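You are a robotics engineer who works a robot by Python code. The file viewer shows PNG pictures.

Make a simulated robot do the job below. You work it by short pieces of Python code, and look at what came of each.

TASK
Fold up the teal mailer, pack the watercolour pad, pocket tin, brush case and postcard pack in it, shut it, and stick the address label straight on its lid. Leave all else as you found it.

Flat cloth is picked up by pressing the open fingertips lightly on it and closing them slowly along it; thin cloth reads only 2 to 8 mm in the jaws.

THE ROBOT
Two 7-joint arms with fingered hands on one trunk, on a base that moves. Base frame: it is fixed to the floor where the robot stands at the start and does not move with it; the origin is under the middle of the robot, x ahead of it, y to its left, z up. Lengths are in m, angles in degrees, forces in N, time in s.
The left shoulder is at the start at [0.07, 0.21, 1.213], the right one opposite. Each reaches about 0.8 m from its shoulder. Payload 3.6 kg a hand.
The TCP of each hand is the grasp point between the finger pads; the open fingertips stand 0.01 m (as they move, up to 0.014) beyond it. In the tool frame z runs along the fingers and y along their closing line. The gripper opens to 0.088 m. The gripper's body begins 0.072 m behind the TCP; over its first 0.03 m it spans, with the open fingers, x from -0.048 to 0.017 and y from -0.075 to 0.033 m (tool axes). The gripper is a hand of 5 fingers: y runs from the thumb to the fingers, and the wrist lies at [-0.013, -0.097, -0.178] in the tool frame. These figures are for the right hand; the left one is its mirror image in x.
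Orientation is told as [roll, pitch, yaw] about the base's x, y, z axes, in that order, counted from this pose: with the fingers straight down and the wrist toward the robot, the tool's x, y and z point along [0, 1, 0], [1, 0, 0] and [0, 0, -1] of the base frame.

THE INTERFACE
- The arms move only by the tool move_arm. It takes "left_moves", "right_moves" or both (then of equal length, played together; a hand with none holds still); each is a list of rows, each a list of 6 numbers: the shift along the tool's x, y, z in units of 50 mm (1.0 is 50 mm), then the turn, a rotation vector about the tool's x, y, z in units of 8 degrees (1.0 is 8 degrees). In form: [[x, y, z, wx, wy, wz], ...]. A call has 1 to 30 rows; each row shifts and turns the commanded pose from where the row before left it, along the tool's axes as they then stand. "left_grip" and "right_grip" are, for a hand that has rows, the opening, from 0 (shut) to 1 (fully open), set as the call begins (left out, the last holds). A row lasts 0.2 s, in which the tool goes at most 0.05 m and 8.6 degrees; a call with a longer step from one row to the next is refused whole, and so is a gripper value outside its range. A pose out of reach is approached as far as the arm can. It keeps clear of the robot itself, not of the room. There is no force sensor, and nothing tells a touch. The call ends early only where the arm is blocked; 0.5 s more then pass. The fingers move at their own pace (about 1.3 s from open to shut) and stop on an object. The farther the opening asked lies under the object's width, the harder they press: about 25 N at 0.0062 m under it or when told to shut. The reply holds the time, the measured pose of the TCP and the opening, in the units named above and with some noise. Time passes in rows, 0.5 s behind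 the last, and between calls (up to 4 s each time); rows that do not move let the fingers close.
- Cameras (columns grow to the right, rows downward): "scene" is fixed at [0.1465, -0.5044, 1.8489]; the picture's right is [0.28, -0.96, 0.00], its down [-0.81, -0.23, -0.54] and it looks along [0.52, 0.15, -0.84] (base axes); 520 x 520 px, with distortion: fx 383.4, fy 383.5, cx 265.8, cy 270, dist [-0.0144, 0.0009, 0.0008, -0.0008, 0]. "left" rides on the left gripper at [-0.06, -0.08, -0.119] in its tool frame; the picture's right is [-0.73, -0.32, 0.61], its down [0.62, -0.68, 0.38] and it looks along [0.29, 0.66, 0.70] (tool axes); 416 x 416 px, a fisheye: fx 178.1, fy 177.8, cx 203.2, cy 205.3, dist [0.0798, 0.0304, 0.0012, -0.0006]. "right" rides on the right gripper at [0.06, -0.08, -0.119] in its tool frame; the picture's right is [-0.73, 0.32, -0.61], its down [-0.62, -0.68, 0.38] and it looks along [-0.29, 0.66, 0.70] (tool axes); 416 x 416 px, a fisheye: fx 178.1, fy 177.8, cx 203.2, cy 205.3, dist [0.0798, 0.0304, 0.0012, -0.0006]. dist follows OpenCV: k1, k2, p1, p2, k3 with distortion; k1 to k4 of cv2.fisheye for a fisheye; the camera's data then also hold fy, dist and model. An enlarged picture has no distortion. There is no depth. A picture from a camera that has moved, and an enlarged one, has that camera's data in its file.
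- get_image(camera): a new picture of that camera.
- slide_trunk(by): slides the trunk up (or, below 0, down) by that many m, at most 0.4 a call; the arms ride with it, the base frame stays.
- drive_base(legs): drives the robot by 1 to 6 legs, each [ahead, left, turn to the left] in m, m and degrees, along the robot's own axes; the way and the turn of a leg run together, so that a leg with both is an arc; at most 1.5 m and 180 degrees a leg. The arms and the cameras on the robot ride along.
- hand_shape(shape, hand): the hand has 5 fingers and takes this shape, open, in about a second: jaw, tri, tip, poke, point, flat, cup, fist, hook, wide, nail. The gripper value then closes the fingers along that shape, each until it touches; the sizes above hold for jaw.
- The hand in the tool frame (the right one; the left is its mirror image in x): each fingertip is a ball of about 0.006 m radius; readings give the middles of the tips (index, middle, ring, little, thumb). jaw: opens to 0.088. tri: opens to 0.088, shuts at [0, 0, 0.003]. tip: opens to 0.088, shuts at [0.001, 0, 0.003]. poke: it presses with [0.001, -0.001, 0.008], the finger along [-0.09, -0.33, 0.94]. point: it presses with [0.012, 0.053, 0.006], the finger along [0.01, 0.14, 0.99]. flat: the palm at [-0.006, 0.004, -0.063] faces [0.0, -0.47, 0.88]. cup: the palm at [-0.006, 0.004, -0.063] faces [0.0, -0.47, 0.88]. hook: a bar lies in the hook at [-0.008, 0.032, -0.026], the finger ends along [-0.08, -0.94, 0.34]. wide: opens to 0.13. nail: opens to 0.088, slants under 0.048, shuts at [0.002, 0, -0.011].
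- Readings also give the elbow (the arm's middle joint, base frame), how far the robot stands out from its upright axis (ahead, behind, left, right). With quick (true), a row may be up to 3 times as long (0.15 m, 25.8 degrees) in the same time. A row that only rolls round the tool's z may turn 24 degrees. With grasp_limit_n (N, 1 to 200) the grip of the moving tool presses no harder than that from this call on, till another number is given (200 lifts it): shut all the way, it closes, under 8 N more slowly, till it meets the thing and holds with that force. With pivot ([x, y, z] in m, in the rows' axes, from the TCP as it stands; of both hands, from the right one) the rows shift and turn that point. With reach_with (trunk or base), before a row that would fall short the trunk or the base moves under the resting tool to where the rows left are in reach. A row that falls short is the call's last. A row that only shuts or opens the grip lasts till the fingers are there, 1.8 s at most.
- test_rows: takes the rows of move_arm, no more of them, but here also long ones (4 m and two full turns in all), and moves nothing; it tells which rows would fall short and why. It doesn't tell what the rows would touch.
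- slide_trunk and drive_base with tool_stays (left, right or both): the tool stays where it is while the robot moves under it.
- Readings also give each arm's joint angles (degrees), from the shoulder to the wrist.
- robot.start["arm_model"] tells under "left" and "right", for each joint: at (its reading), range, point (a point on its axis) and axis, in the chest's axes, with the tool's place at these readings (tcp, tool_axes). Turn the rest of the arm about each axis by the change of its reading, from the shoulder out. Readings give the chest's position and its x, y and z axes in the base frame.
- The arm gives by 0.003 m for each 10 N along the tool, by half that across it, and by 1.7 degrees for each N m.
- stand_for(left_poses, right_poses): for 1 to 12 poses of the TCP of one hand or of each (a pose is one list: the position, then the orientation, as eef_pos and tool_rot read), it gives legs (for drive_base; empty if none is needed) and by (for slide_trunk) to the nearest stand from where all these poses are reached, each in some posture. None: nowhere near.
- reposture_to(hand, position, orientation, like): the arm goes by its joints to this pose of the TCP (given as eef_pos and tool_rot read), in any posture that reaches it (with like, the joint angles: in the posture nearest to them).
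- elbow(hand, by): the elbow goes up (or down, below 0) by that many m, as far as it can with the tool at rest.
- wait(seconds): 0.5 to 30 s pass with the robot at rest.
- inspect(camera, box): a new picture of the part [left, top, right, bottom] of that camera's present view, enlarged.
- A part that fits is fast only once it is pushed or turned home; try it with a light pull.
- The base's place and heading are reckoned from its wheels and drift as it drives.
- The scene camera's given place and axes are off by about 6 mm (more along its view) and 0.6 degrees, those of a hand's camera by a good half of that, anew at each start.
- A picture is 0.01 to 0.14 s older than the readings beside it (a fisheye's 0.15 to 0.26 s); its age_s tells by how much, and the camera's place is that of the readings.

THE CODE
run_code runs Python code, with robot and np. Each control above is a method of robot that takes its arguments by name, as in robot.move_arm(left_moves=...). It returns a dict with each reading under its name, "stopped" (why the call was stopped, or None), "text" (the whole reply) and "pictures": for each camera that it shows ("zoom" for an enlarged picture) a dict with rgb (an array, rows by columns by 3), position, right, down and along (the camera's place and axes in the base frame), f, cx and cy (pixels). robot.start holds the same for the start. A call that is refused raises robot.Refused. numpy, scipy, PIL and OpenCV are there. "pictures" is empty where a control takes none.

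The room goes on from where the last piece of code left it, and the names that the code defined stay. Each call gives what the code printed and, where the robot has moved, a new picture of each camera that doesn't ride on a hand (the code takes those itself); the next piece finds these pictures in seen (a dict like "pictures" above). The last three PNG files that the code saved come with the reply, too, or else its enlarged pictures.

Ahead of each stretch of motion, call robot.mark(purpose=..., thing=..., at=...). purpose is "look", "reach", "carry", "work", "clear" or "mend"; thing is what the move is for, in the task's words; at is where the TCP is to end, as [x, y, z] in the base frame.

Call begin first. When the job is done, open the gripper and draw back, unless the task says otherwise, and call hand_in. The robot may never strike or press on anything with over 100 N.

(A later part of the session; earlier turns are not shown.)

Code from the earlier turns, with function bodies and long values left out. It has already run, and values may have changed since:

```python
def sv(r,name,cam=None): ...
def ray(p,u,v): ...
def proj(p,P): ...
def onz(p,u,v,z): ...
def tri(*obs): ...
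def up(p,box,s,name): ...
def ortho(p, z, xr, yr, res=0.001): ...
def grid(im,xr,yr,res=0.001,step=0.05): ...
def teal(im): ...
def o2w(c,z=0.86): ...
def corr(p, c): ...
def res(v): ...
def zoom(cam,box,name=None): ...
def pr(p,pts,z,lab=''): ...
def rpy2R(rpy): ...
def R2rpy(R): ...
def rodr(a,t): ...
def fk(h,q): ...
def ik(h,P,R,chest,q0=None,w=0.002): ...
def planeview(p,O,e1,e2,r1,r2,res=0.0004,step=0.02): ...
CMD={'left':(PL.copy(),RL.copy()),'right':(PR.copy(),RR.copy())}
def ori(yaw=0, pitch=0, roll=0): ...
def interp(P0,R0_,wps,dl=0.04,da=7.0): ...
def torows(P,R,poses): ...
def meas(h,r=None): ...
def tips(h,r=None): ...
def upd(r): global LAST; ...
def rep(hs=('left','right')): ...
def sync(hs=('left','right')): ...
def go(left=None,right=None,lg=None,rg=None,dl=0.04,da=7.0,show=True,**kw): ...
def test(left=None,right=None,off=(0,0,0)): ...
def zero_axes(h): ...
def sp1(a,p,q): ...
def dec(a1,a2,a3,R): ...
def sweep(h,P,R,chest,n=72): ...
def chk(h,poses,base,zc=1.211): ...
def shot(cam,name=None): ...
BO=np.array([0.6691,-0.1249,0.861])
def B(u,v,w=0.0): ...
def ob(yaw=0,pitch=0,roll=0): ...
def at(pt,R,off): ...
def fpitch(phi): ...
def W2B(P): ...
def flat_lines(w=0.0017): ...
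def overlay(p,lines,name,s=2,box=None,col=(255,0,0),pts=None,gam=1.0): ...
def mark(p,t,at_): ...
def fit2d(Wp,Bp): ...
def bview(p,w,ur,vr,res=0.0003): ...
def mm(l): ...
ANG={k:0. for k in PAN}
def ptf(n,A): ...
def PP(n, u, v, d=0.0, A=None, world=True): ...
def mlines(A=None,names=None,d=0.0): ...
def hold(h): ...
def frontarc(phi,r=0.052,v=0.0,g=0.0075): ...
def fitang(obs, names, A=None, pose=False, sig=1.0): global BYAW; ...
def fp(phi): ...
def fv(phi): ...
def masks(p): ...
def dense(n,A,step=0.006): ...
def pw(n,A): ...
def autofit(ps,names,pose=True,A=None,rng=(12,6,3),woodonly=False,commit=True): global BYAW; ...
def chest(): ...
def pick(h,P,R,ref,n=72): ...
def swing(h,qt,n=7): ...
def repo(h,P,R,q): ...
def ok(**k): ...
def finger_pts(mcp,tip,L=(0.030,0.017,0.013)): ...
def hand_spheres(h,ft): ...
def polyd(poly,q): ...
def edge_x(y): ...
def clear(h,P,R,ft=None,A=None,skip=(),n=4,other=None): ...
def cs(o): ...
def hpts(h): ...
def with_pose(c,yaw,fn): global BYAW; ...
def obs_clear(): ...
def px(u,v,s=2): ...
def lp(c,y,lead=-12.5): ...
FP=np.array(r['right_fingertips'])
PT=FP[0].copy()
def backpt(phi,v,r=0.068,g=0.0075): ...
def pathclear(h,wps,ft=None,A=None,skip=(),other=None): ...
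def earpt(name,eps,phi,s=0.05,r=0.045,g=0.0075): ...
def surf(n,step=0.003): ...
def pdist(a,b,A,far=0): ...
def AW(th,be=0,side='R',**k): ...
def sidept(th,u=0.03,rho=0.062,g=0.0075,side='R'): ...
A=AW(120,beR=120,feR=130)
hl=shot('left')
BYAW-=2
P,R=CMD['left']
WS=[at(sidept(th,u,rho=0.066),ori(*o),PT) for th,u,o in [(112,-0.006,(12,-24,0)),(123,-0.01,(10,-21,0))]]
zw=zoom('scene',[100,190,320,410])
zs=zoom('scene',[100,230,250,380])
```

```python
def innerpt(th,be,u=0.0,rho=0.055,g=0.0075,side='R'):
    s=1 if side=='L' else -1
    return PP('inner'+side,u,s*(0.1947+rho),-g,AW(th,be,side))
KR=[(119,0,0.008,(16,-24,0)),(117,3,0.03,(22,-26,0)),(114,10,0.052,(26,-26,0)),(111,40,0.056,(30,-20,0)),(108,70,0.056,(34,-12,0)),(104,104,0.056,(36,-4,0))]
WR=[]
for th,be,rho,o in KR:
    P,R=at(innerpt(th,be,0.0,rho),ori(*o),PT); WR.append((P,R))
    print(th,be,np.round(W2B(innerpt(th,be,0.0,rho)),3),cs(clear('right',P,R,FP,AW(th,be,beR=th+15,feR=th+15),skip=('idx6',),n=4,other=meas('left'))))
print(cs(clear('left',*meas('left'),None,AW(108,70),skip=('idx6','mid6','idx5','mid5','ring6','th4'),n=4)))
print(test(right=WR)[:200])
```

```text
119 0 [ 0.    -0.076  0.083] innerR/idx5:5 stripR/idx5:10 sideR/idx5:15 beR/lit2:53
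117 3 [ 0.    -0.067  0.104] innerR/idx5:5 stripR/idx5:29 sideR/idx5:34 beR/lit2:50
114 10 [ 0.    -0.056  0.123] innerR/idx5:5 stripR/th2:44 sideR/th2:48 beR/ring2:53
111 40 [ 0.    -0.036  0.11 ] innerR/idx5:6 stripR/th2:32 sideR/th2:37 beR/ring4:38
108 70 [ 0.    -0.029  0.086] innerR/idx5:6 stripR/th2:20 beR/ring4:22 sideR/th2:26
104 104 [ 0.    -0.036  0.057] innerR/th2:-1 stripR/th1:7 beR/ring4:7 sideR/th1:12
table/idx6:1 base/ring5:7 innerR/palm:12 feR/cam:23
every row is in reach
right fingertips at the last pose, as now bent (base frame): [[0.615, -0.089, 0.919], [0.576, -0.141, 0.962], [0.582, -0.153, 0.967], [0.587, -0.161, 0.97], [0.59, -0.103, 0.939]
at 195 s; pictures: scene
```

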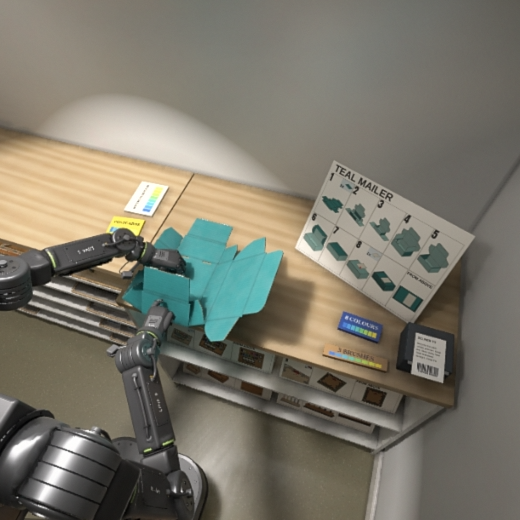

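```python
mark('work','teal mailer side wall',WR[-1][0])
go(left=hold('left'),right=WR,dl=0.012,da=5)
ANG.update(AW(104,102,beR=115,feR=120))
zw=zoom('scene',[100,190,320,410]); autofit([zw],['back','lid','front'],rng=(12,6,3))
print(W2B(tips('right'))[0])
zs=zoom('scene',[100,230,250,380]); overlay(zs,mlines(),'b.png',2)
hl=shot('left'); overlay(hl,mlines(),'c.png',2,gam=0.7)
hr=shot('right'); overlay(hr,mlines(),'a.png',2,gam=0.7)
```

```text
left pos [ 0.6805 -0.0707  0.87  ] rpy [-0.4, -12.1, -72.0] err mm [ 2.3 -0.6 11.6] deg [-0.2  0.3 -0. ] w 0.0 q [64.9, 1.6, -96.0, 27.3, -40.9, 39.5, 100.1]
right pos [ 0.58   -0.1309  0.9162] rpy [0.0, -4.3, 35.7] err mm [ 1.7 -1.7  2.2] deg [ 0.2 -0.2 -0.3] w 0.0 q [27.5, 33.2, -43.3, 103.5, 36.6, -59.4, 9.4]
t 198.4 stopped None chest [0.0626, -0.0307, 1.2831] base [0.062, -0.0299, -0.1]
{'back': 38.3, 'lid': -1.6, 'front': 47.7} [ 0.6506 -0.0886  0.8615] -90.96 n 271 med 0.39
[ 0.0015 -0.0306  0.0601]
at 199 s; pictures: scene, b.png, c.png, a.png
```

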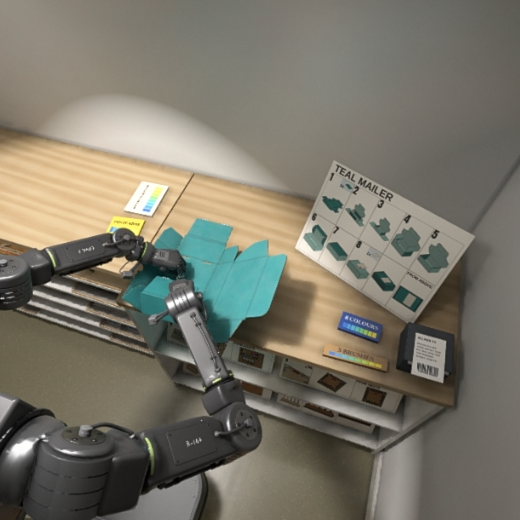

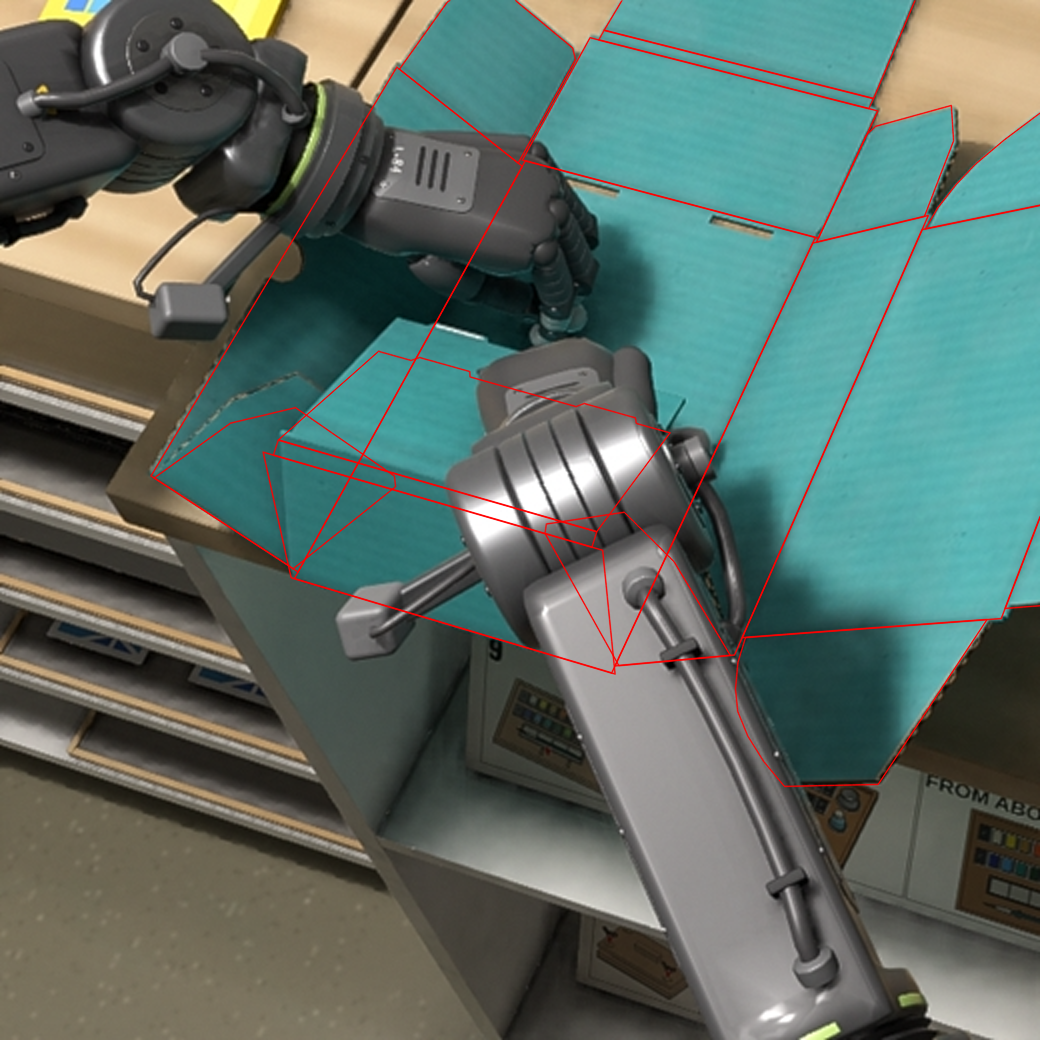

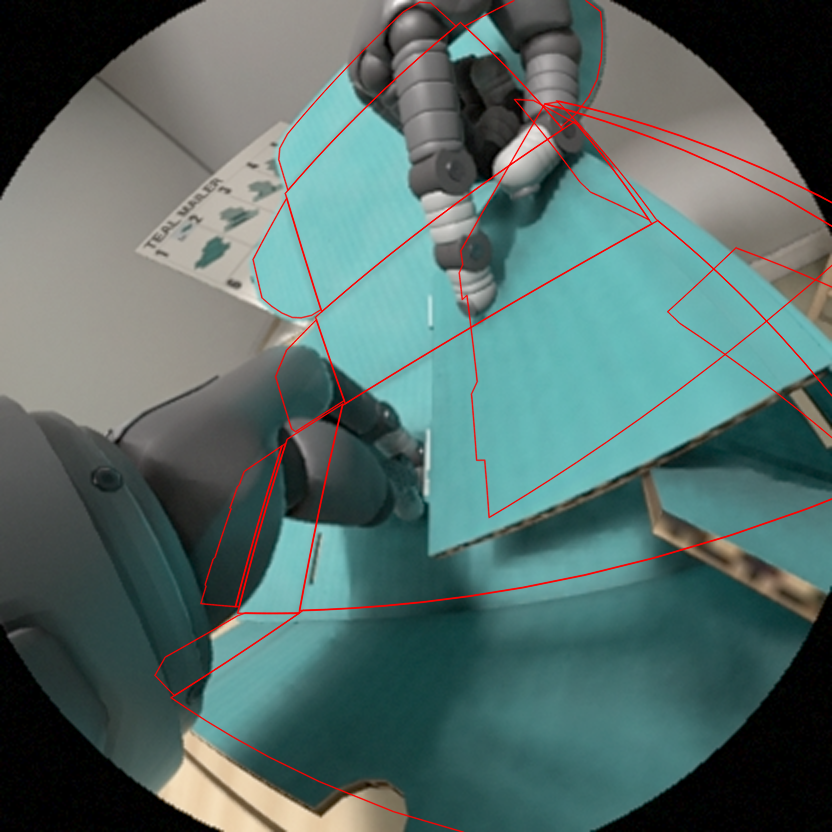

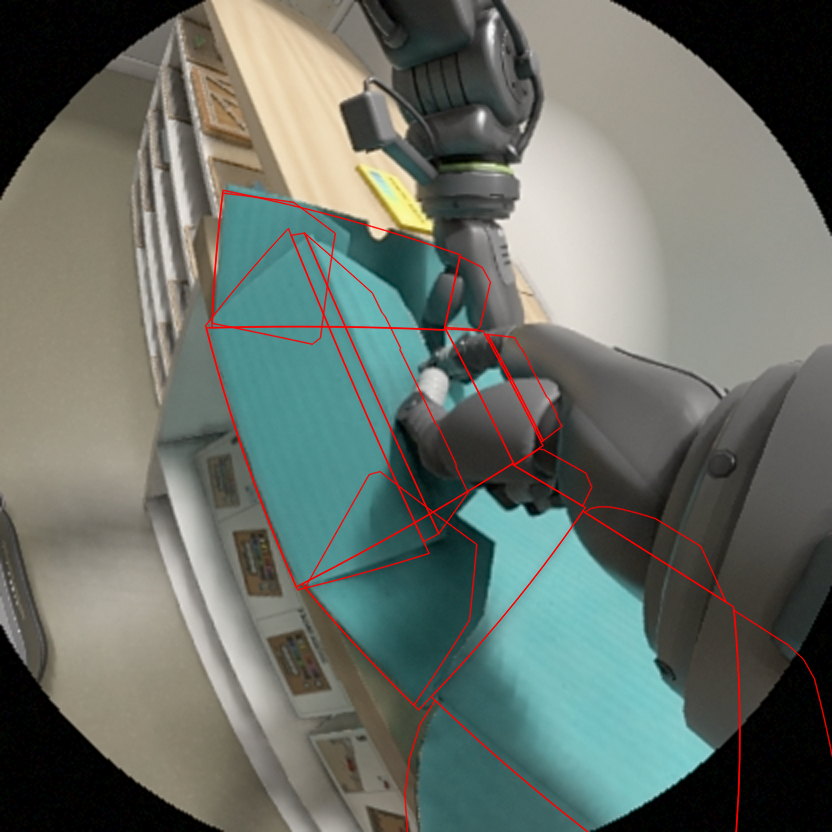

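```python
upd(robot.wait(seconds=4))
rw=[at(B(0,-0.03,0.10),ori(34,-12,0),PT),at(B(0,-0.06,0.14),ori(28,-24,0),PT),at(B(0,-0.12,0.155),ori(22,-32,0),PT),at(B(-0.01,-0.165,0.13),ori(18,-36,0),PT)]
mark('clear','teal mailer side wall',rw[-1][0])
if ok(right=rw): go(left=hold('left'),right=rw,dl=0.02)
ANG.update(AW(76,48,beR=92,feR=94))
zw=zoom('scene',[100,190,320,410]); autofit([zw],['back','lid','front'],rng=(12,6,3))
zs=zoom('scene',[100,230,250,380]); overlay(zs,mlines(),'b.png',2)
hl=shot('left'); overlay(hl,mlines(),'c.png',2,gam=0.7)
hr=shot('right'); overlay(hr,mlines(),'a.png',2,gam=0.7)
```

```text
left pos [ 0.6804 -0.0705  0.8701] rpy [-0.4, -12.1, -72.0] err mm [ 2.2 -0.4 11.7] deg [-0.2  0.3 -0. ] w 0.0 q [64.9, 1.3, -95.8, 26.6, -40.8, 39.8, 99.8]
right pos [ 0.4485 -0.0997  0.9599] rpy [-0.1, -35.8, 17.9] err mm [-0.1  1.1  0.9] deg [-0.1  0.2 -0.2] w 0.0 q [-21.1, 22.9, -30.7, 134.1, -26.7, -37.5, 34.6]
t 206.2 stopped None chest [0.0609, -0.0312, 1.2829] base [0.062, -0.0299, -0.1]
{'back': 41.4, 'lid': -2.0, 'front': 56.6} [ 0.6507 -0.0884  0.8615] -91.06 n 268 med 0.42
at 206 s; pictures: scene, b.png, c.png, a.png
```

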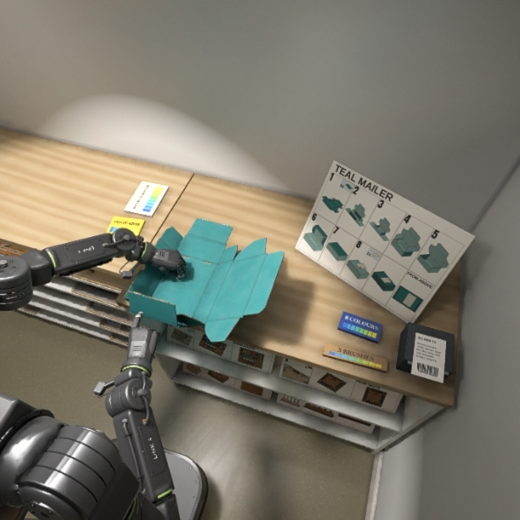

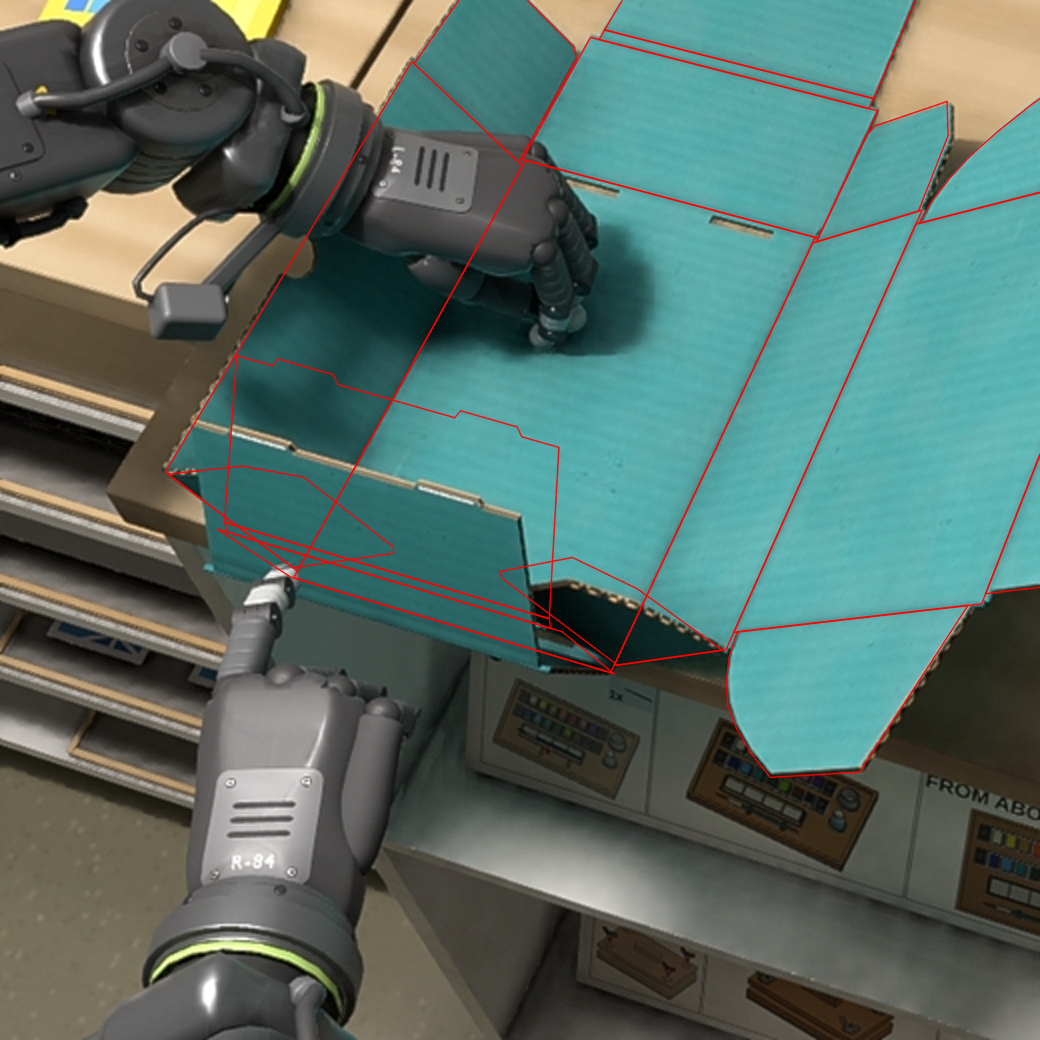

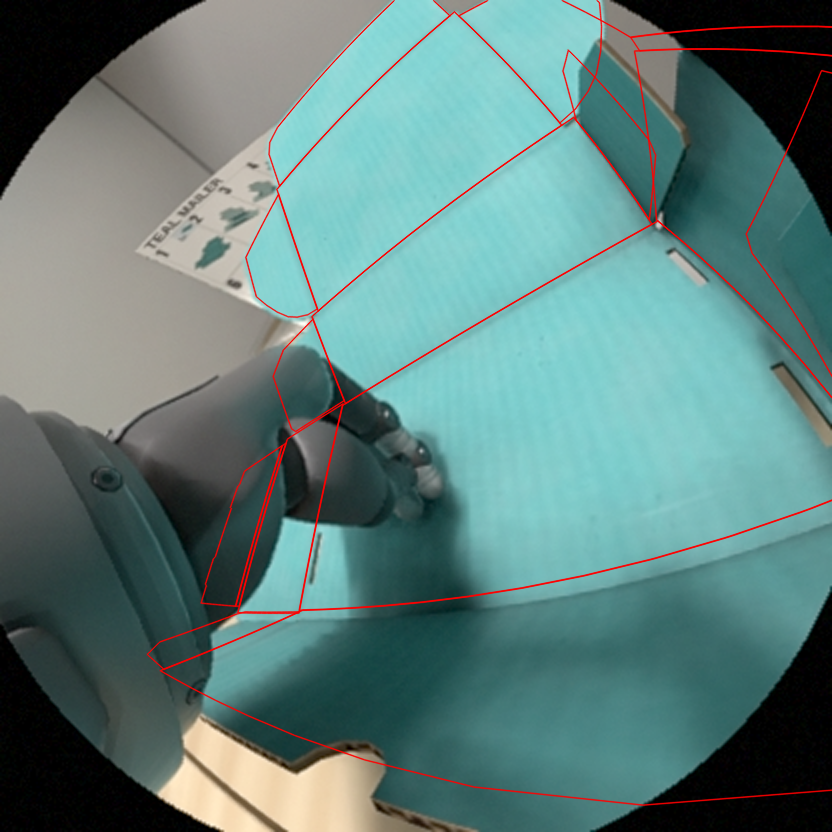

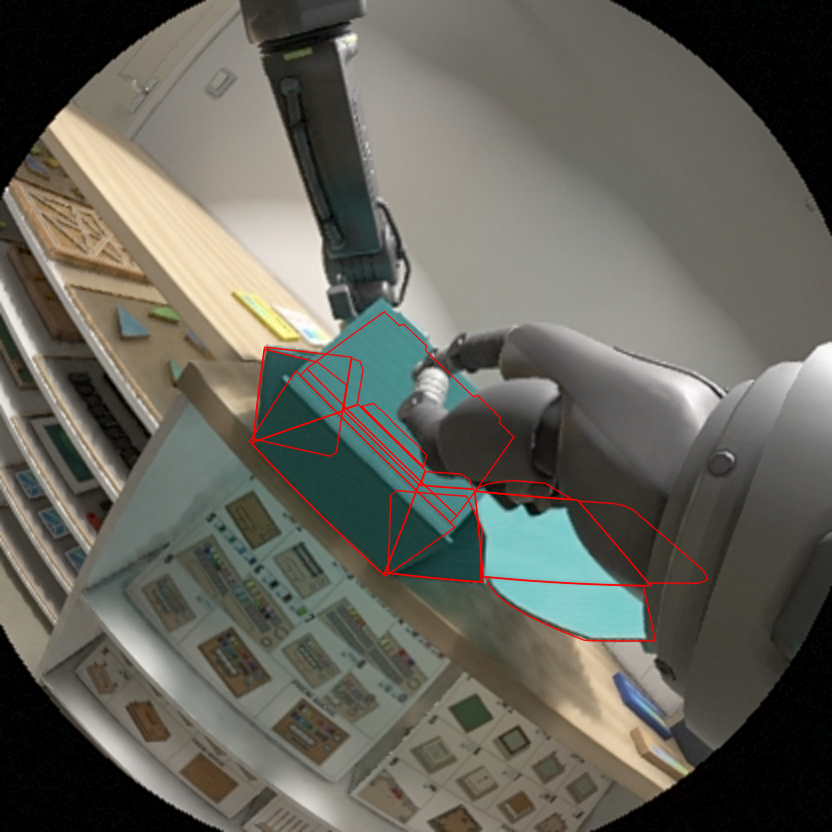

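```python
A=dict(ANG); A['stripR']=22; A['innerR']=22; A['sideR']=62
ob1=[(zs,px(190,421),'innerR',(-66,-267.5)),(zs,px(521,516),'innerR',(66,-267.5)),(zs,px(205,568),'sideR',(-73,-188.5)),(zs,px(551,668),'sideR',(73,-188.5)),(hr,px(382,299),'innerR',(-66,-267.5)),(hr,px(285,378),'sideR',(-73,-188.5)),(hr,px(452,540),'sideR',(73,-188.5)),
 (hl,px(599,42),'beR',(128,-177)),(hl,px(688,132),'beR',(78,-177)),(zs,px(569,583),'beR',(128,-177))]
A=fitang(ob1,['sideR','innerR','beR'],A); ANG.update(A); b=(A['stripR']+A['innerR'])/2; ANG['stripR']=ANG['innerR']=b
overlay(zs,mlines(),'b.png',2); print(ANG)
```

```text
{'sideR': np.float64(65.1), 'innerR': np.float64(21.6), 'beR': np.float64(81.9)} [ 0.6507 -0.0884  0.8615] -91.06 res [ 0.4 -0.3 -1.1 -0.2 -0.8 -2.  -1.1 -0.1 -2.2 -0.1 -1.9 -1.  -1.8  0.3
 -2.2 -4.4 -4.4 -4.5 -4.5  0.7]
{'base': 0.0, 'front': np.float64(56.615152765292706), 'back': np.float64(41.38951575907191), 'lid': np.float64(-2.0057562511198004), 'tuck': 0.0, 'feL': 0.0, 'beL': 0.0, 'dustL': 0.0, 'sideL': 0.0, 'stripL': 0.0, 'innerL': 0.0, 'feR': 94, 'beR': np.float64(81.90871786896476), 'dustR': 0.0, 'sideR': np.float64(65.12006534362307), 'stripR': np.float64(21.794644141598695), 'innerR': np.float64(21.794644141598695)}
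at 206 s; pictures: b.png
```

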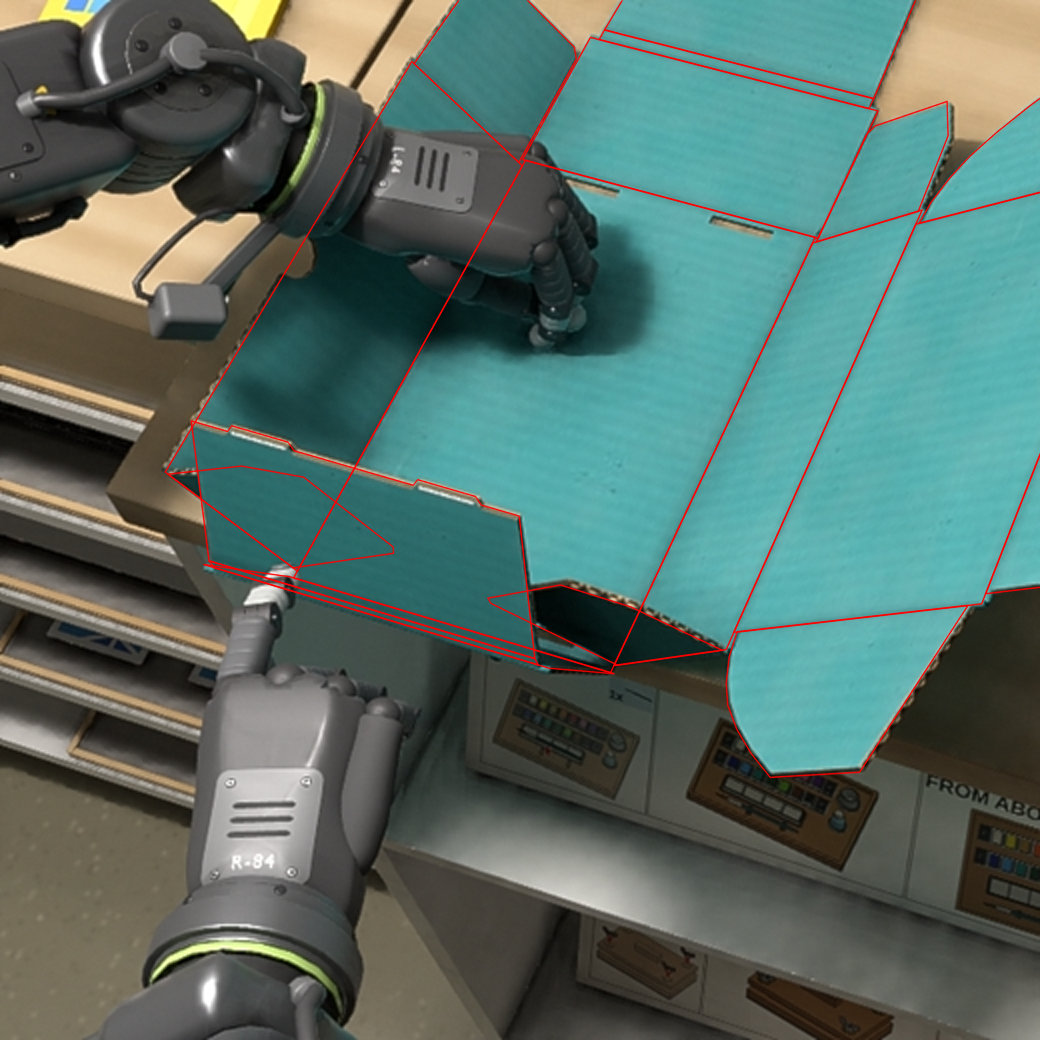

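```python
ANG['feR']=86
def wallpt(wall,phi,v,r=0.058,g=0.0075):
    A=dict(ANG); A[wall]=phi; s=1 if wall=='back' else -1
    return PP(wall,s*(0.0715+r),v,-g,A),A
for o in ((-4,-48,0),(-10,-45,0),(-14,-45,-10)):
    ws=[]
    for ph in (48,57,72,88):
        p,A=wallpt('front',ph,-0.092); A['front']=max(ph,57)
        P,R=at(p,ori(*o),PT); ws.append((P,R)); print(o,ph,cs(clear('right',P,R,FP,A,skip=('idx6',),n=4,other=meas('left'))))
    print(test(right=[at(B(-0.10,-0.19,0.06),ori(*o),PT)]+ws)[:120])
print(cs(clear('left',*meas('left'),None,wallpt('front',88,0)[1],skip=('idx6','mid6','idx5','mid5','ring6','th4'),n=3)))
```

```text
(-4, -48, 0) 48 front/idx3:2 feR/idx3:2 sideR/ring0:8 stripR/palm:10
(-4, -48, 0) 57 front/idx3:-7 feR/idx3:-7 sideR/ring0:2 stripR/ring0:5
(-4, -48, 0) 72 front/idx3:-5 feR/idx3:-5 sideR/ring0:-3 stripR/ring0:-3
(-4, -48, 0) 88 stripR/mid0:-6 sideR/mid1:-6 innerR/mid0:-6 front/idx3:-1
every row is in reach
right fingertips at the last pose, as now bent (base frame): [[0.561, -0.006, 0.919], [0.484, -0.0
(-10, -45, 0) 48 front/idx3:3 feR/idx3:3 sideR/lit0:11 stripR/lit0:13
(-10, -45, 0) 57 front/idx3:-6 feR/idx3:-6 sideR/ring0:6 stripR/lit0:8
(-10, -45, 0) 72 front/idx3:-3 feR/idx3:-3 stripR/ring0:-0 sideR/ring0:-0
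(-10, -45, 0) 88 sideR/mid1:-6 innerR/mid0:-5 stripR/mid0:-5 front/idx5:0
every row is in reach
right fingertips at the last pose, as now bent (base frame): [[0.561, -0.006, 0.919], [0.483, -0.0
(-14, -45, -10) 48 front/idx3:7 feR/idx3:7 sideR/palm:22 stripR/palm:25
(-14, -45, -10) 57 front/idx3:-2 feR/idx3:-2 sideR/lit0:17 stripR/palm:20
(-14, -45, -10) 72 front/idx5:0 feR/idx3:1 sideR/ring1:8 stripR/ring1:11
(-14, -45, -10) 88 sideR/mid1:-1 front/idx5:1 stripR/ring1:2 innerR/ring0:3
right hand would fall short: row 2, 3, 4 (row 2: the arm would meet the robot's body; short by 0.1 m and 0.0 degrees; an
table/idx6:1 front/palm:2 base/ring5:6
at 206 s; pictures: scene
```

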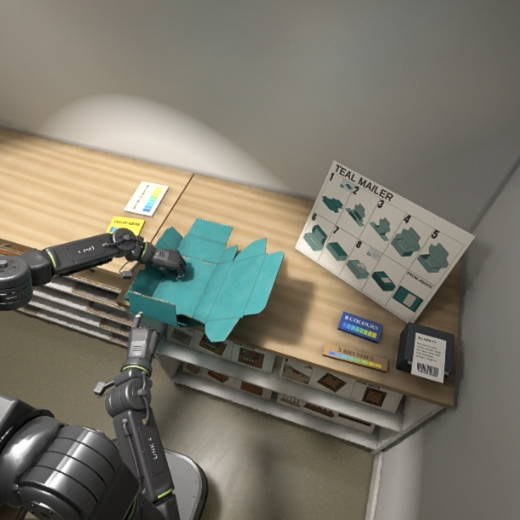

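```python
import inspect as _i
zw=zoom('scene',[100,190,320,410],'zw.png')
pl=shot('left','l.png'); pr=shot('right','r.png')
rep()
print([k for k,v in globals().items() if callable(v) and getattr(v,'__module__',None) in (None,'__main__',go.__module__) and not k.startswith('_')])
```

```text
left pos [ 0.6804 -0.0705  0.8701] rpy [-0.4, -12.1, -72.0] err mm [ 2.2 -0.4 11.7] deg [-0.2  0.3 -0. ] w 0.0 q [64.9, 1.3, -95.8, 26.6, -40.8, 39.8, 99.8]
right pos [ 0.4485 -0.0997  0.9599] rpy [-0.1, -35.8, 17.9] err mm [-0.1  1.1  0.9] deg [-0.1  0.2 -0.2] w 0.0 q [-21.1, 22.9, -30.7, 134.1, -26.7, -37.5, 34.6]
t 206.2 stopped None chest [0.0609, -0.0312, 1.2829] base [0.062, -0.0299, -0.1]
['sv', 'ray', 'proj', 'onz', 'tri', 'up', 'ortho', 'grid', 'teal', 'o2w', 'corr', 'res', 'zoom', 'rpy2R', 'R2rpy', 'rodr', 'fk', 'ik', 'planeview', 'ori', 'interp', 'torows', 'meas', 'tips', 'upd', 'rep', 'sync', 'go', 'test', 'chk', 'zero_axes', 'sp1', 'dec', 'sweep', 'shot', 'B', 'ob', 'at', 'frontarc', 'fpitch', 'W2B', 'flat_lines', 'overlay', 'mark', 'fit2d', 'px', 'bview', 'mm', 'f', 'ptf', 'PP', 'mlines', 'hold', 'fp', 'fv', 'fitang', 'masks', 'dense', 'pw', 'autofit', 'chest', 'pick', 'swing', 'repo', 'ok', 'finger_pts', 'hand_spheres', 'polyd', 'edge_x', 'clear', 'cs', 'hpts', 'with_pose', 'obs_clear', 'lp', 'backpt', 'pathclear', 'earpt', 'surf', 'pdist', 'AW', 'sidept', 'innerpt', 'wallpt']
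at 206 s; pictures: zw.png, l.png, r.png
```

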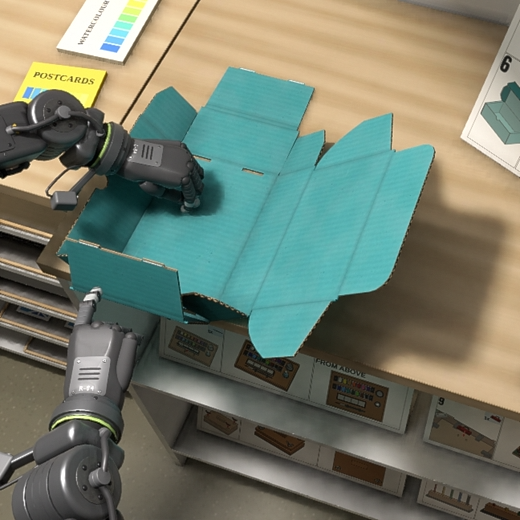

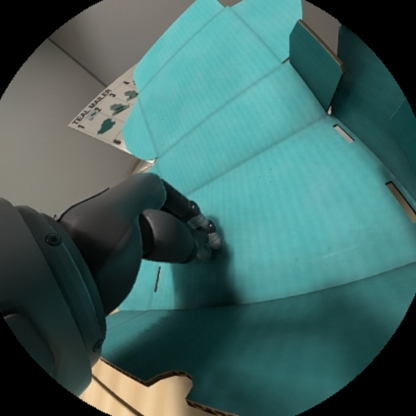

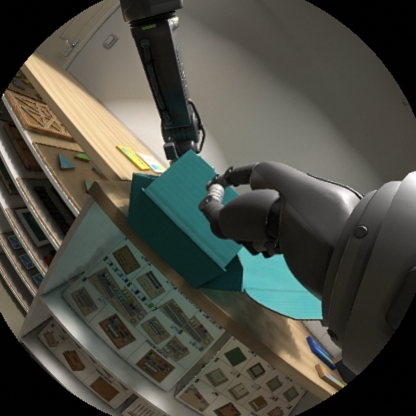

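```python
R1=ori(-10,-45,0)
wp=[at(B(-0.10,-0.19,0.075),R1,PT)]+[at(wallpt('front',ph,-0.092)[0],R1,PT) for ph in (48,57,72,88)]
print(ok(right=wp))
oth=meas('left')
for (P,R),ph in zip(wp,(57,57,57,72,88)):
    A=dict(ANG);A['front']=ph
    print(np.round(W2B(P+R@PT),3),cs(clear('right',P,R,FP,A,other=oth)))
print(pathclear('right',wp[:2],FP))
for Rb in (ori(25,-44,12),ori(20,-45,0),ori(30,-50,20)):
  print(R2rpy(Rb))
  for ph in (33,41,55,70,88):
    pt,A=wallpt('back',ph,-0.09); A['back']=max(ph,41)
    P,R=at(pt,Rb,PT); print(ph,np.round(W2B(pt),3),cs(clear('right',P,R,FP,A,other=oth)))
```

```text
True
[-0.1   -0.19   0.075] sideR/idx6:46 stripR/idx6:47 innerR/idx6:47 feR/idx6:72
[-0.116 -0.092  0.039] front/idx3:3 feR/idx3:3 sideR/lit0:11 stripR/lit0:13
[-0.109 -0.092  0.046] front/idx3:-6 feR/idx3:-6 sideR/ring0:6 stripR/lit0:8
[-0.097 -0.092  0.054] front/idx3:-3 feR/idx3:-3 stripR/ring0:-0 sideR/ring0:-0
[-0.081 -0.092  0.059] sideR/mid1:-6 innerR/mid0:-5 stripR/mid0:-5 front/idx6:0
front/idx4:1 at 22/24
[ 12. -44.  25.]
33 [ 0.124 -0.09   0.026] back/idx4:6 lid/idx3:7 dustR/idx3:7 table/ring2:9
41 [ 0.12  -0.09   0.033] back/idx4:-2 lid/idx3:-1 dustR/idx3:-1 beR/idx3:3
55 [ 0.111 -0.09   0.044] back/idx6:0 lid/idx4:3 dustR/idx3:3 beR/idx3:6
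70 [ 0.098 -0.09   0.053] back/idx6:0 lid/idx4:5 dustR/idx4:7 beR/idx3:10
88 [ 0.081 -0.09   0.059] back/idx6:-0 lid/idx4:9 dustR/idx4:11 beR/idx4:12
[ -0. -45.  20.]
33 [ 0.124 -0.09   0.026] back/idx2:3 dustR/idx2:3 beR/idx2:4 lid/idx3:5
41 [ 0.12  -0.09   0.033] dustR/idx2:-5 back/idx3:-5 beR/idx3:-2 lid/idx3:-2
55 [ 0.111 -0.09   0.044] back/idx4:-2 dustR/idx2:-0 lid/idx3:0 beR/idx3:0
70 [ 0.098 -0.09   0.053] back/idx6:0 lid/idx4:3 beR/idx3:4 dustR/idx3:4
88 [ 0.081 -0.09   0.059] back/idx6:-0 lid/idx4:6 dustR/idx4:8 beR/idx3:8
[ 20. -50.  30.]
33 [ 0.124 -0.09   0.026] table/lit3:-6 back/idx6:8 lid/idx4:10 dustR/idx3:11
41 [ 0.12  -0.09   0.033] table/lit4:-0 back/idx6:-0 lid/idx4:2 dustR/idx3:3
55 [ 0.111 -0.09   0.044] back/idx6:0 lid/idx4:5 dustR/idx4:7 table/lit4:9
70 [ 0.098 -0.09   0.053] back/idx6:0 lid/idx4:8 dustR/idx4:10 beR/idx4:12
88 [ 0.081 -0.09   0.059] back/idx6:-0 lid/idx5:10 beR/idx5:13 dustR/idx4:14
at 206 s; pictures: scene
```

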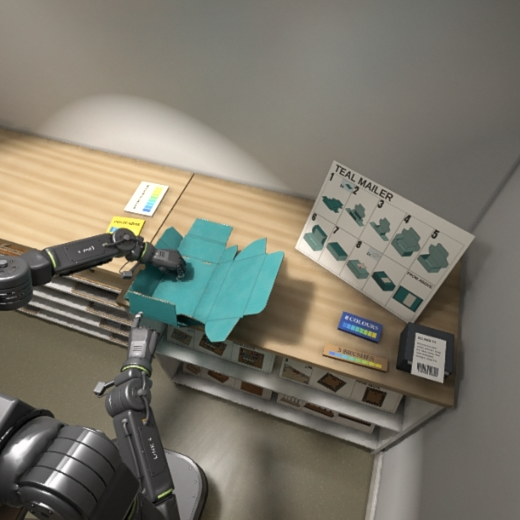

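```python
R1=ori(-10,-45,0)
wp=[at(B(-0.095,-0.185,0.08),R1,PT), at(B(-0.122,-0.13,0.048),R1,PT)]+[at(wallpt('front',ph,-0.092)[0],R1,PT)+(0.02,) for ph in (47,57,72,89)]
print(pathclear('right',wp[:3],FP))
if ok(right=wp):
    mark('work','teal mailer',wp[-1][0])
    go(right=wp,left=hold('left'))
    print(W2B(tips('right')[0]))
    zw=zoom('scene',[100,190,320,410],'zw.png'); pl=shot('left','l.png')
```

```text
front/idx3:3 at 21/22
left pos [ 0.6808 -0.0706  0.8704] rpy [-0.5, -12.3, -72.0] err mm [ 2.6 -0.5 12. ] deg [-0.4  0.4 -0.1] w 0.0 q [64.9, 1.3, -95.8, 26.9, -40.8, 39.6, 100.0]
right pos [ 0.5208 -0.0109  0.8814] rpy [-0.3, -45.0, -9.6] err mm [-0.4  1.3 -0.1] deg [-0.2  0.   0.2] w 0.0808 q [4.8, 3.6, -58.7, 88.7, -76.2, -68.3, 88.5]
t 209.7 stopped None chest [0.0617, -0.0286, 1.2821] base [0.062, -0.0299, -0.1]
[-0.0816 -0.0929  0.0564]
at 210 s; pictures: scene, zw.png, l.png
```

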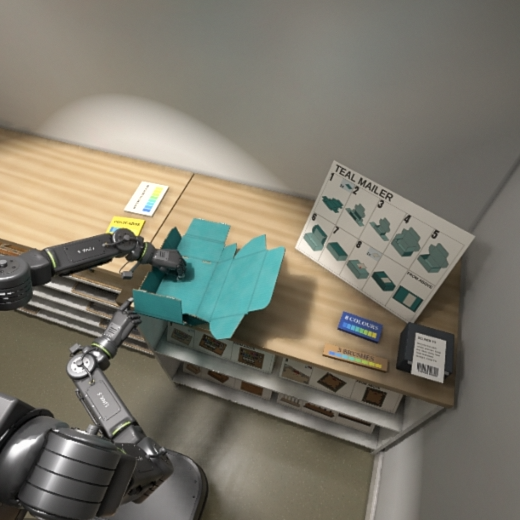

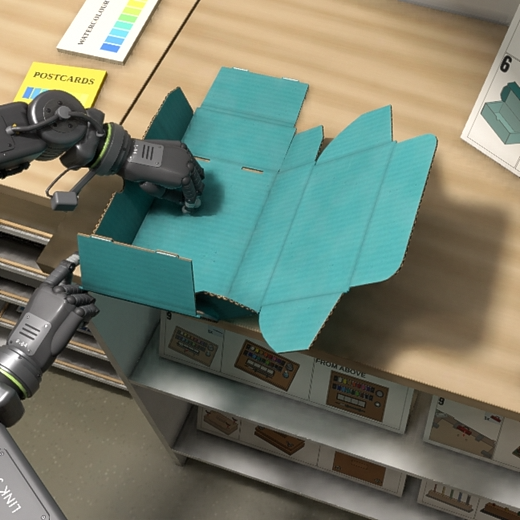

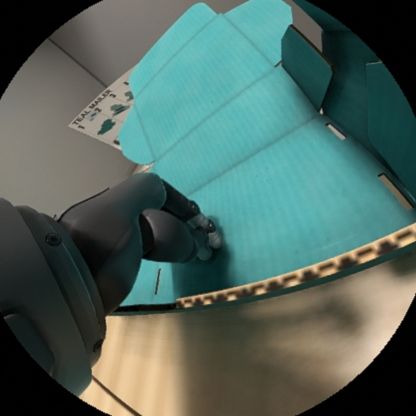

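```python
ANG['front']=88; ANG['sideR']=72
autofit([zw],['back','lid','front','sideR'])
overlay(zw,mlines(ANG) if True else None,'o.png',2)
```

```text
{'back': 41.6, 'lid': -1.8, 'front': 79.2, 'sideR': 69.0} [ 0.6504 -0.0931  0.8615] -87.92 n 314 med 0.39
at 210 s; pictures: o.png
```

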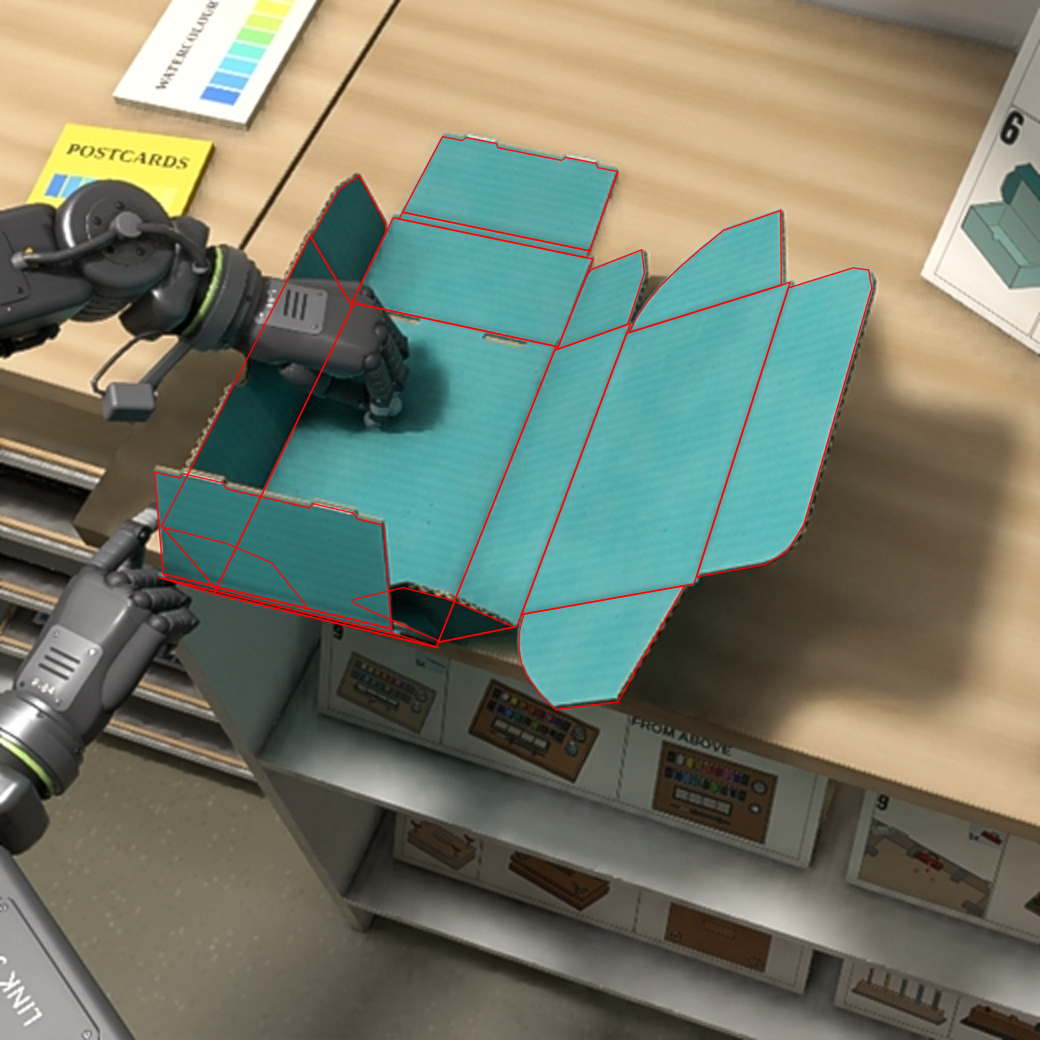

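```python
ANG['front']=76; ANG['sideR']=66
Rb=ori(25,-44,12); Rm=ori(8,-45,6)
wp=[at(B(-0.105,-0.15,0.06),R1,PT), at(B(-0.06,-0.19,0.06),ori(-4,-45,2),PT), at(B(0.08,-0.19,0.045),ori(20,-44,10),PT), at(B(0.125,-0.15,0.028),Rb,PT)]+[at(wallpt('back',ph,-0.088)[0],Rb,PT)+(0.02,) for ph in (32,42,55,70,86)]
print(pathclear('right',wp[:5],FP))
ps=interp(*CMD['right'],wp[:5],0.02,5)
for P,R in ps: print(np.round(W2B(P+R@PT),3),cs(clear('right',P,R,FP,n=2)))
print(ok(right=wp))
```

```text
front/idx4:-3 at 0/41
[-0.093 -0.103  0.059] front/idx4:-1 feR/idx4:-1
[-0.097 -0.118  0.059] front/idx6:7 feR/idx6:7
[-0.101 -0.134  0.06 ] sideR/idx6:21 front/idx6:21
[-0.105 -0.15   0.06 ] sideR/idx6:26 stripR/idx6:31
[-0.094 -0.16   0.06 ] sideR/idx6:21 stripR/idx6:24
[-0.083 -0.17   0.06 ] sideR/idx6:22 stripR/idx6:24
[-0.071 -0.18   0.06 ] sideR/idx6:30 stripR/idx6:30
[-0.06 -0.19  0.06] sideR/idx6:40 stripR/idx6:40
[-0.043 -0.19   0.058] sideR/idx6:40 stripR/idx6:40
[-0.025 -0.189  0.056] sideR/idx6:40 stripR/idx6:40
[-0.008 -0.189  0.054] sideR/idx6:41 stripR/idx6:41
[ 0.01  -0.189  0.052] sideR/idx6:41 stripR/idx6:41
[ 0.027 -0.189  0.05 ] sideR/idx6:42 stripR/idx6:42
[ 0.045 -0.189  0.049] sideR/idx6:43 stripR/idx6:43
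[ 0.062 -0.19   0.047] sideR/idx6:44 stripR/idx6:44
[ 0.08  -0.19   0.045] sideR/idx6:46 stripR/idx6:47
[ 0.091 -0.18   0.041] sideR/idx6:41 stripR/idx6:45
[ 0.102 -0.17   0.036] sideR/idx6:40 dustR/palm:43
[ 0.114 -0.16   0.032] dustR/idx4:35 beR/idx6:43
[ 0.125 -0.15   0.028] dustR/idx4:26 beR/idx6:36
[ 0.125 -0.134  0.027] dustR/idx3:17 beR/idx6:22
[ 0.125 -0.119  0.027] dustR/idx2:11 beR/idx6:11
[ 0.125 -0.104  0.026] beR/idx4:7 back/idx4:7
[ 0.125 -0.088  0.025] table/ring2:3 back/idx4:8
TEST: right hand would fall short: row 5 (row 5: joint 7 at its end (1 is at the shoulder); short by 0.01 m and 0.0 degrees; another posture of the arm reaches the last pose; with reach_with the robot looks for a place from which the rows are in reach)
right fingertips at the last pose, as now bent (base frame): [[0.565, -0.179, 0.919], [0.512, -0.237, 0.91], [0.516, -0.25, 0.91], [0.52, -0.26, 0.91], [
False
at 210 s; pictures: scene
```

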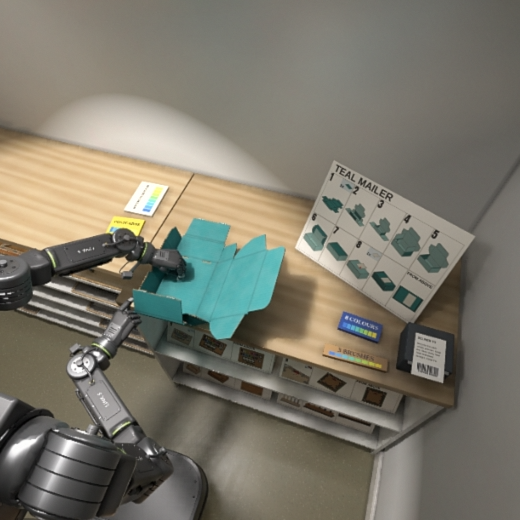

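```python
def variant(Rb,mid):
    return [at(B(-0.105,-0.15,0.06),R1,PT), at(B(-0.06,-0.185,0.065),ori(*mid[0]),PT), at(B(0.08,-0.185,0.05),ori(*mid[1]),PT), at(B(0.125,-0.15,0.03),Rb,PT)]+[at(wallpt('back',ph,-0.088,r=0.062)[0],Rb,PT)+(0.02,) for ph in (33,42,55,70,86)]
for rb in ((25,-44,12),(30,-42,15),(27,-38,20),(35,-45,10),(35,-40,20)):
  for mid in (((5,-42,5),(25,-40,15)),((10,-40,15),(30,-38,20)),((0,-45,0),(25,-45,5))):
    w=variant(ori(*rb),mid); t=test(right=w); print(rb,mid,t[:130].replace('\n',' '))
```

```text
(25, -44, 12) ((5, -42, 5), (25, -40, 15)) right hand would fall short: row 5 (row 5: joint 7 at its end (1 is at the shoulder); short by 0.014 m and 0.0 degrees; another po
(25, -44, 12) ((10, -40, 15), (30, -38, 20)) right hand would fall short: row 3 (row 3: joint 7 at its end (1 is at the shoulder); short by 0.006 m and 1.0 degrees; another po
(25, -44, 12) ((0, -45, 0), (25, -45, 5)) right hand would fall short: row 5 (row 5: joint 7 at its end (1 is at the shoulder); short by 0.013 m and 0.0 degrees; another po
(30, -42, 15) ((5, -42, 5), (25, -40, 15)) right hand would fall short: row 4, 5, 6, 7, 8, 9 (row 4: joint 7 at its end (1 is at the shoulder); short by 0.018 m and 1.0 degr
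(30, -42, 15) ((10, -40, 15), (30, -38, 20)) right hand would fall short: row 3, 4, 5, 6, 7, 8, 9 (row 3: joint 7 at its end (1 is at the shoulder); short by 0.006 m and 1.0 d
(30, -42, 15) ((0, -45, 0), (25, -45, 5)) right hand would fall short: row 4, 5, 6, 7, 8, 9 (row 4: joint 7 at its end (1 is at the shoulder); short by 0.018 m and 4.0 degr
(27, -38, 20) ((5, -42, 5), (25, -40, 15)) right hand would fall short: row 4, 5, 6, 7, 8, 9 (row 4: joint 7 at its end (1 is at the shoulder); short by 0.027 m and 3.0 degr
(27, -38, 20) ((10, -40, 15), (30, -38, 20)) right hand would fall short: row 3, 4, 5, 6, 7, 8, 9 (row 3: joint 7 at its end (1 is at the shoulder); short by 0.006 m and 1.0 d
(27, -38, 20) ((0, -45, 0), (25, -45, 5)) right hand would fall short: row 4, 5, 6, 7, 8, 9 (row 4: joint 7 at its end (1 is at the shoulder); short by 0.018 m and 5.0 degr
(35, -45, 10) ((5, -42, 5), (25, -40, 15)) right hand would fall short: row 4, 5, 6, 7, 8 (row 4: joint 3, 7 at its end (1 is at the shoulder); short by 0.01 m and 1.0 degre
(35, -45, 10) ((10, -40, 15), (30, -38, 20)) right hand would fall short: row 3, 4, 5, 6, 7, 8 (row 3: joint 7 at its end (1 is at the shoulder); short by 0.006 m and 1.0 degr
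(35, -45, 10) ((0, -45, 0), (25, -45, 5)) right hand would fall short: row 4, 5, 6, 7, 8 (row 4: joint 7 at its end (1 is at the shoulder); short by 0.019 m and 4.0 degrees
(35, -40, 20) ((5, -42, 5), (25, -40, 15)) right hand would fall short: row 4, 5, 6, 7, 8, 9 (row 4: joint 7 at its end (1 is at the shoulder); short by 0.051 m and 10.0 deg
(35, -40, 20) ((10, -40, 15), (30, -38, 20)) right hand would fall short: row 3, 4, 5, 6, 7, 8, 9 (row 3: joint 7 at its end (1 is at the shoulder); short by 0.006 m and 1.0 d
(35, -40, 20) ((0, -45, 0), (25, -45, 5)) right hand would fall short: row 4, 5, 6, 7, 8, 9 (row 4: joint 7 at its end (1 is at the shoulder); short by 0.03 m and 11.0 degr
at 210 s; pictures: scene
```

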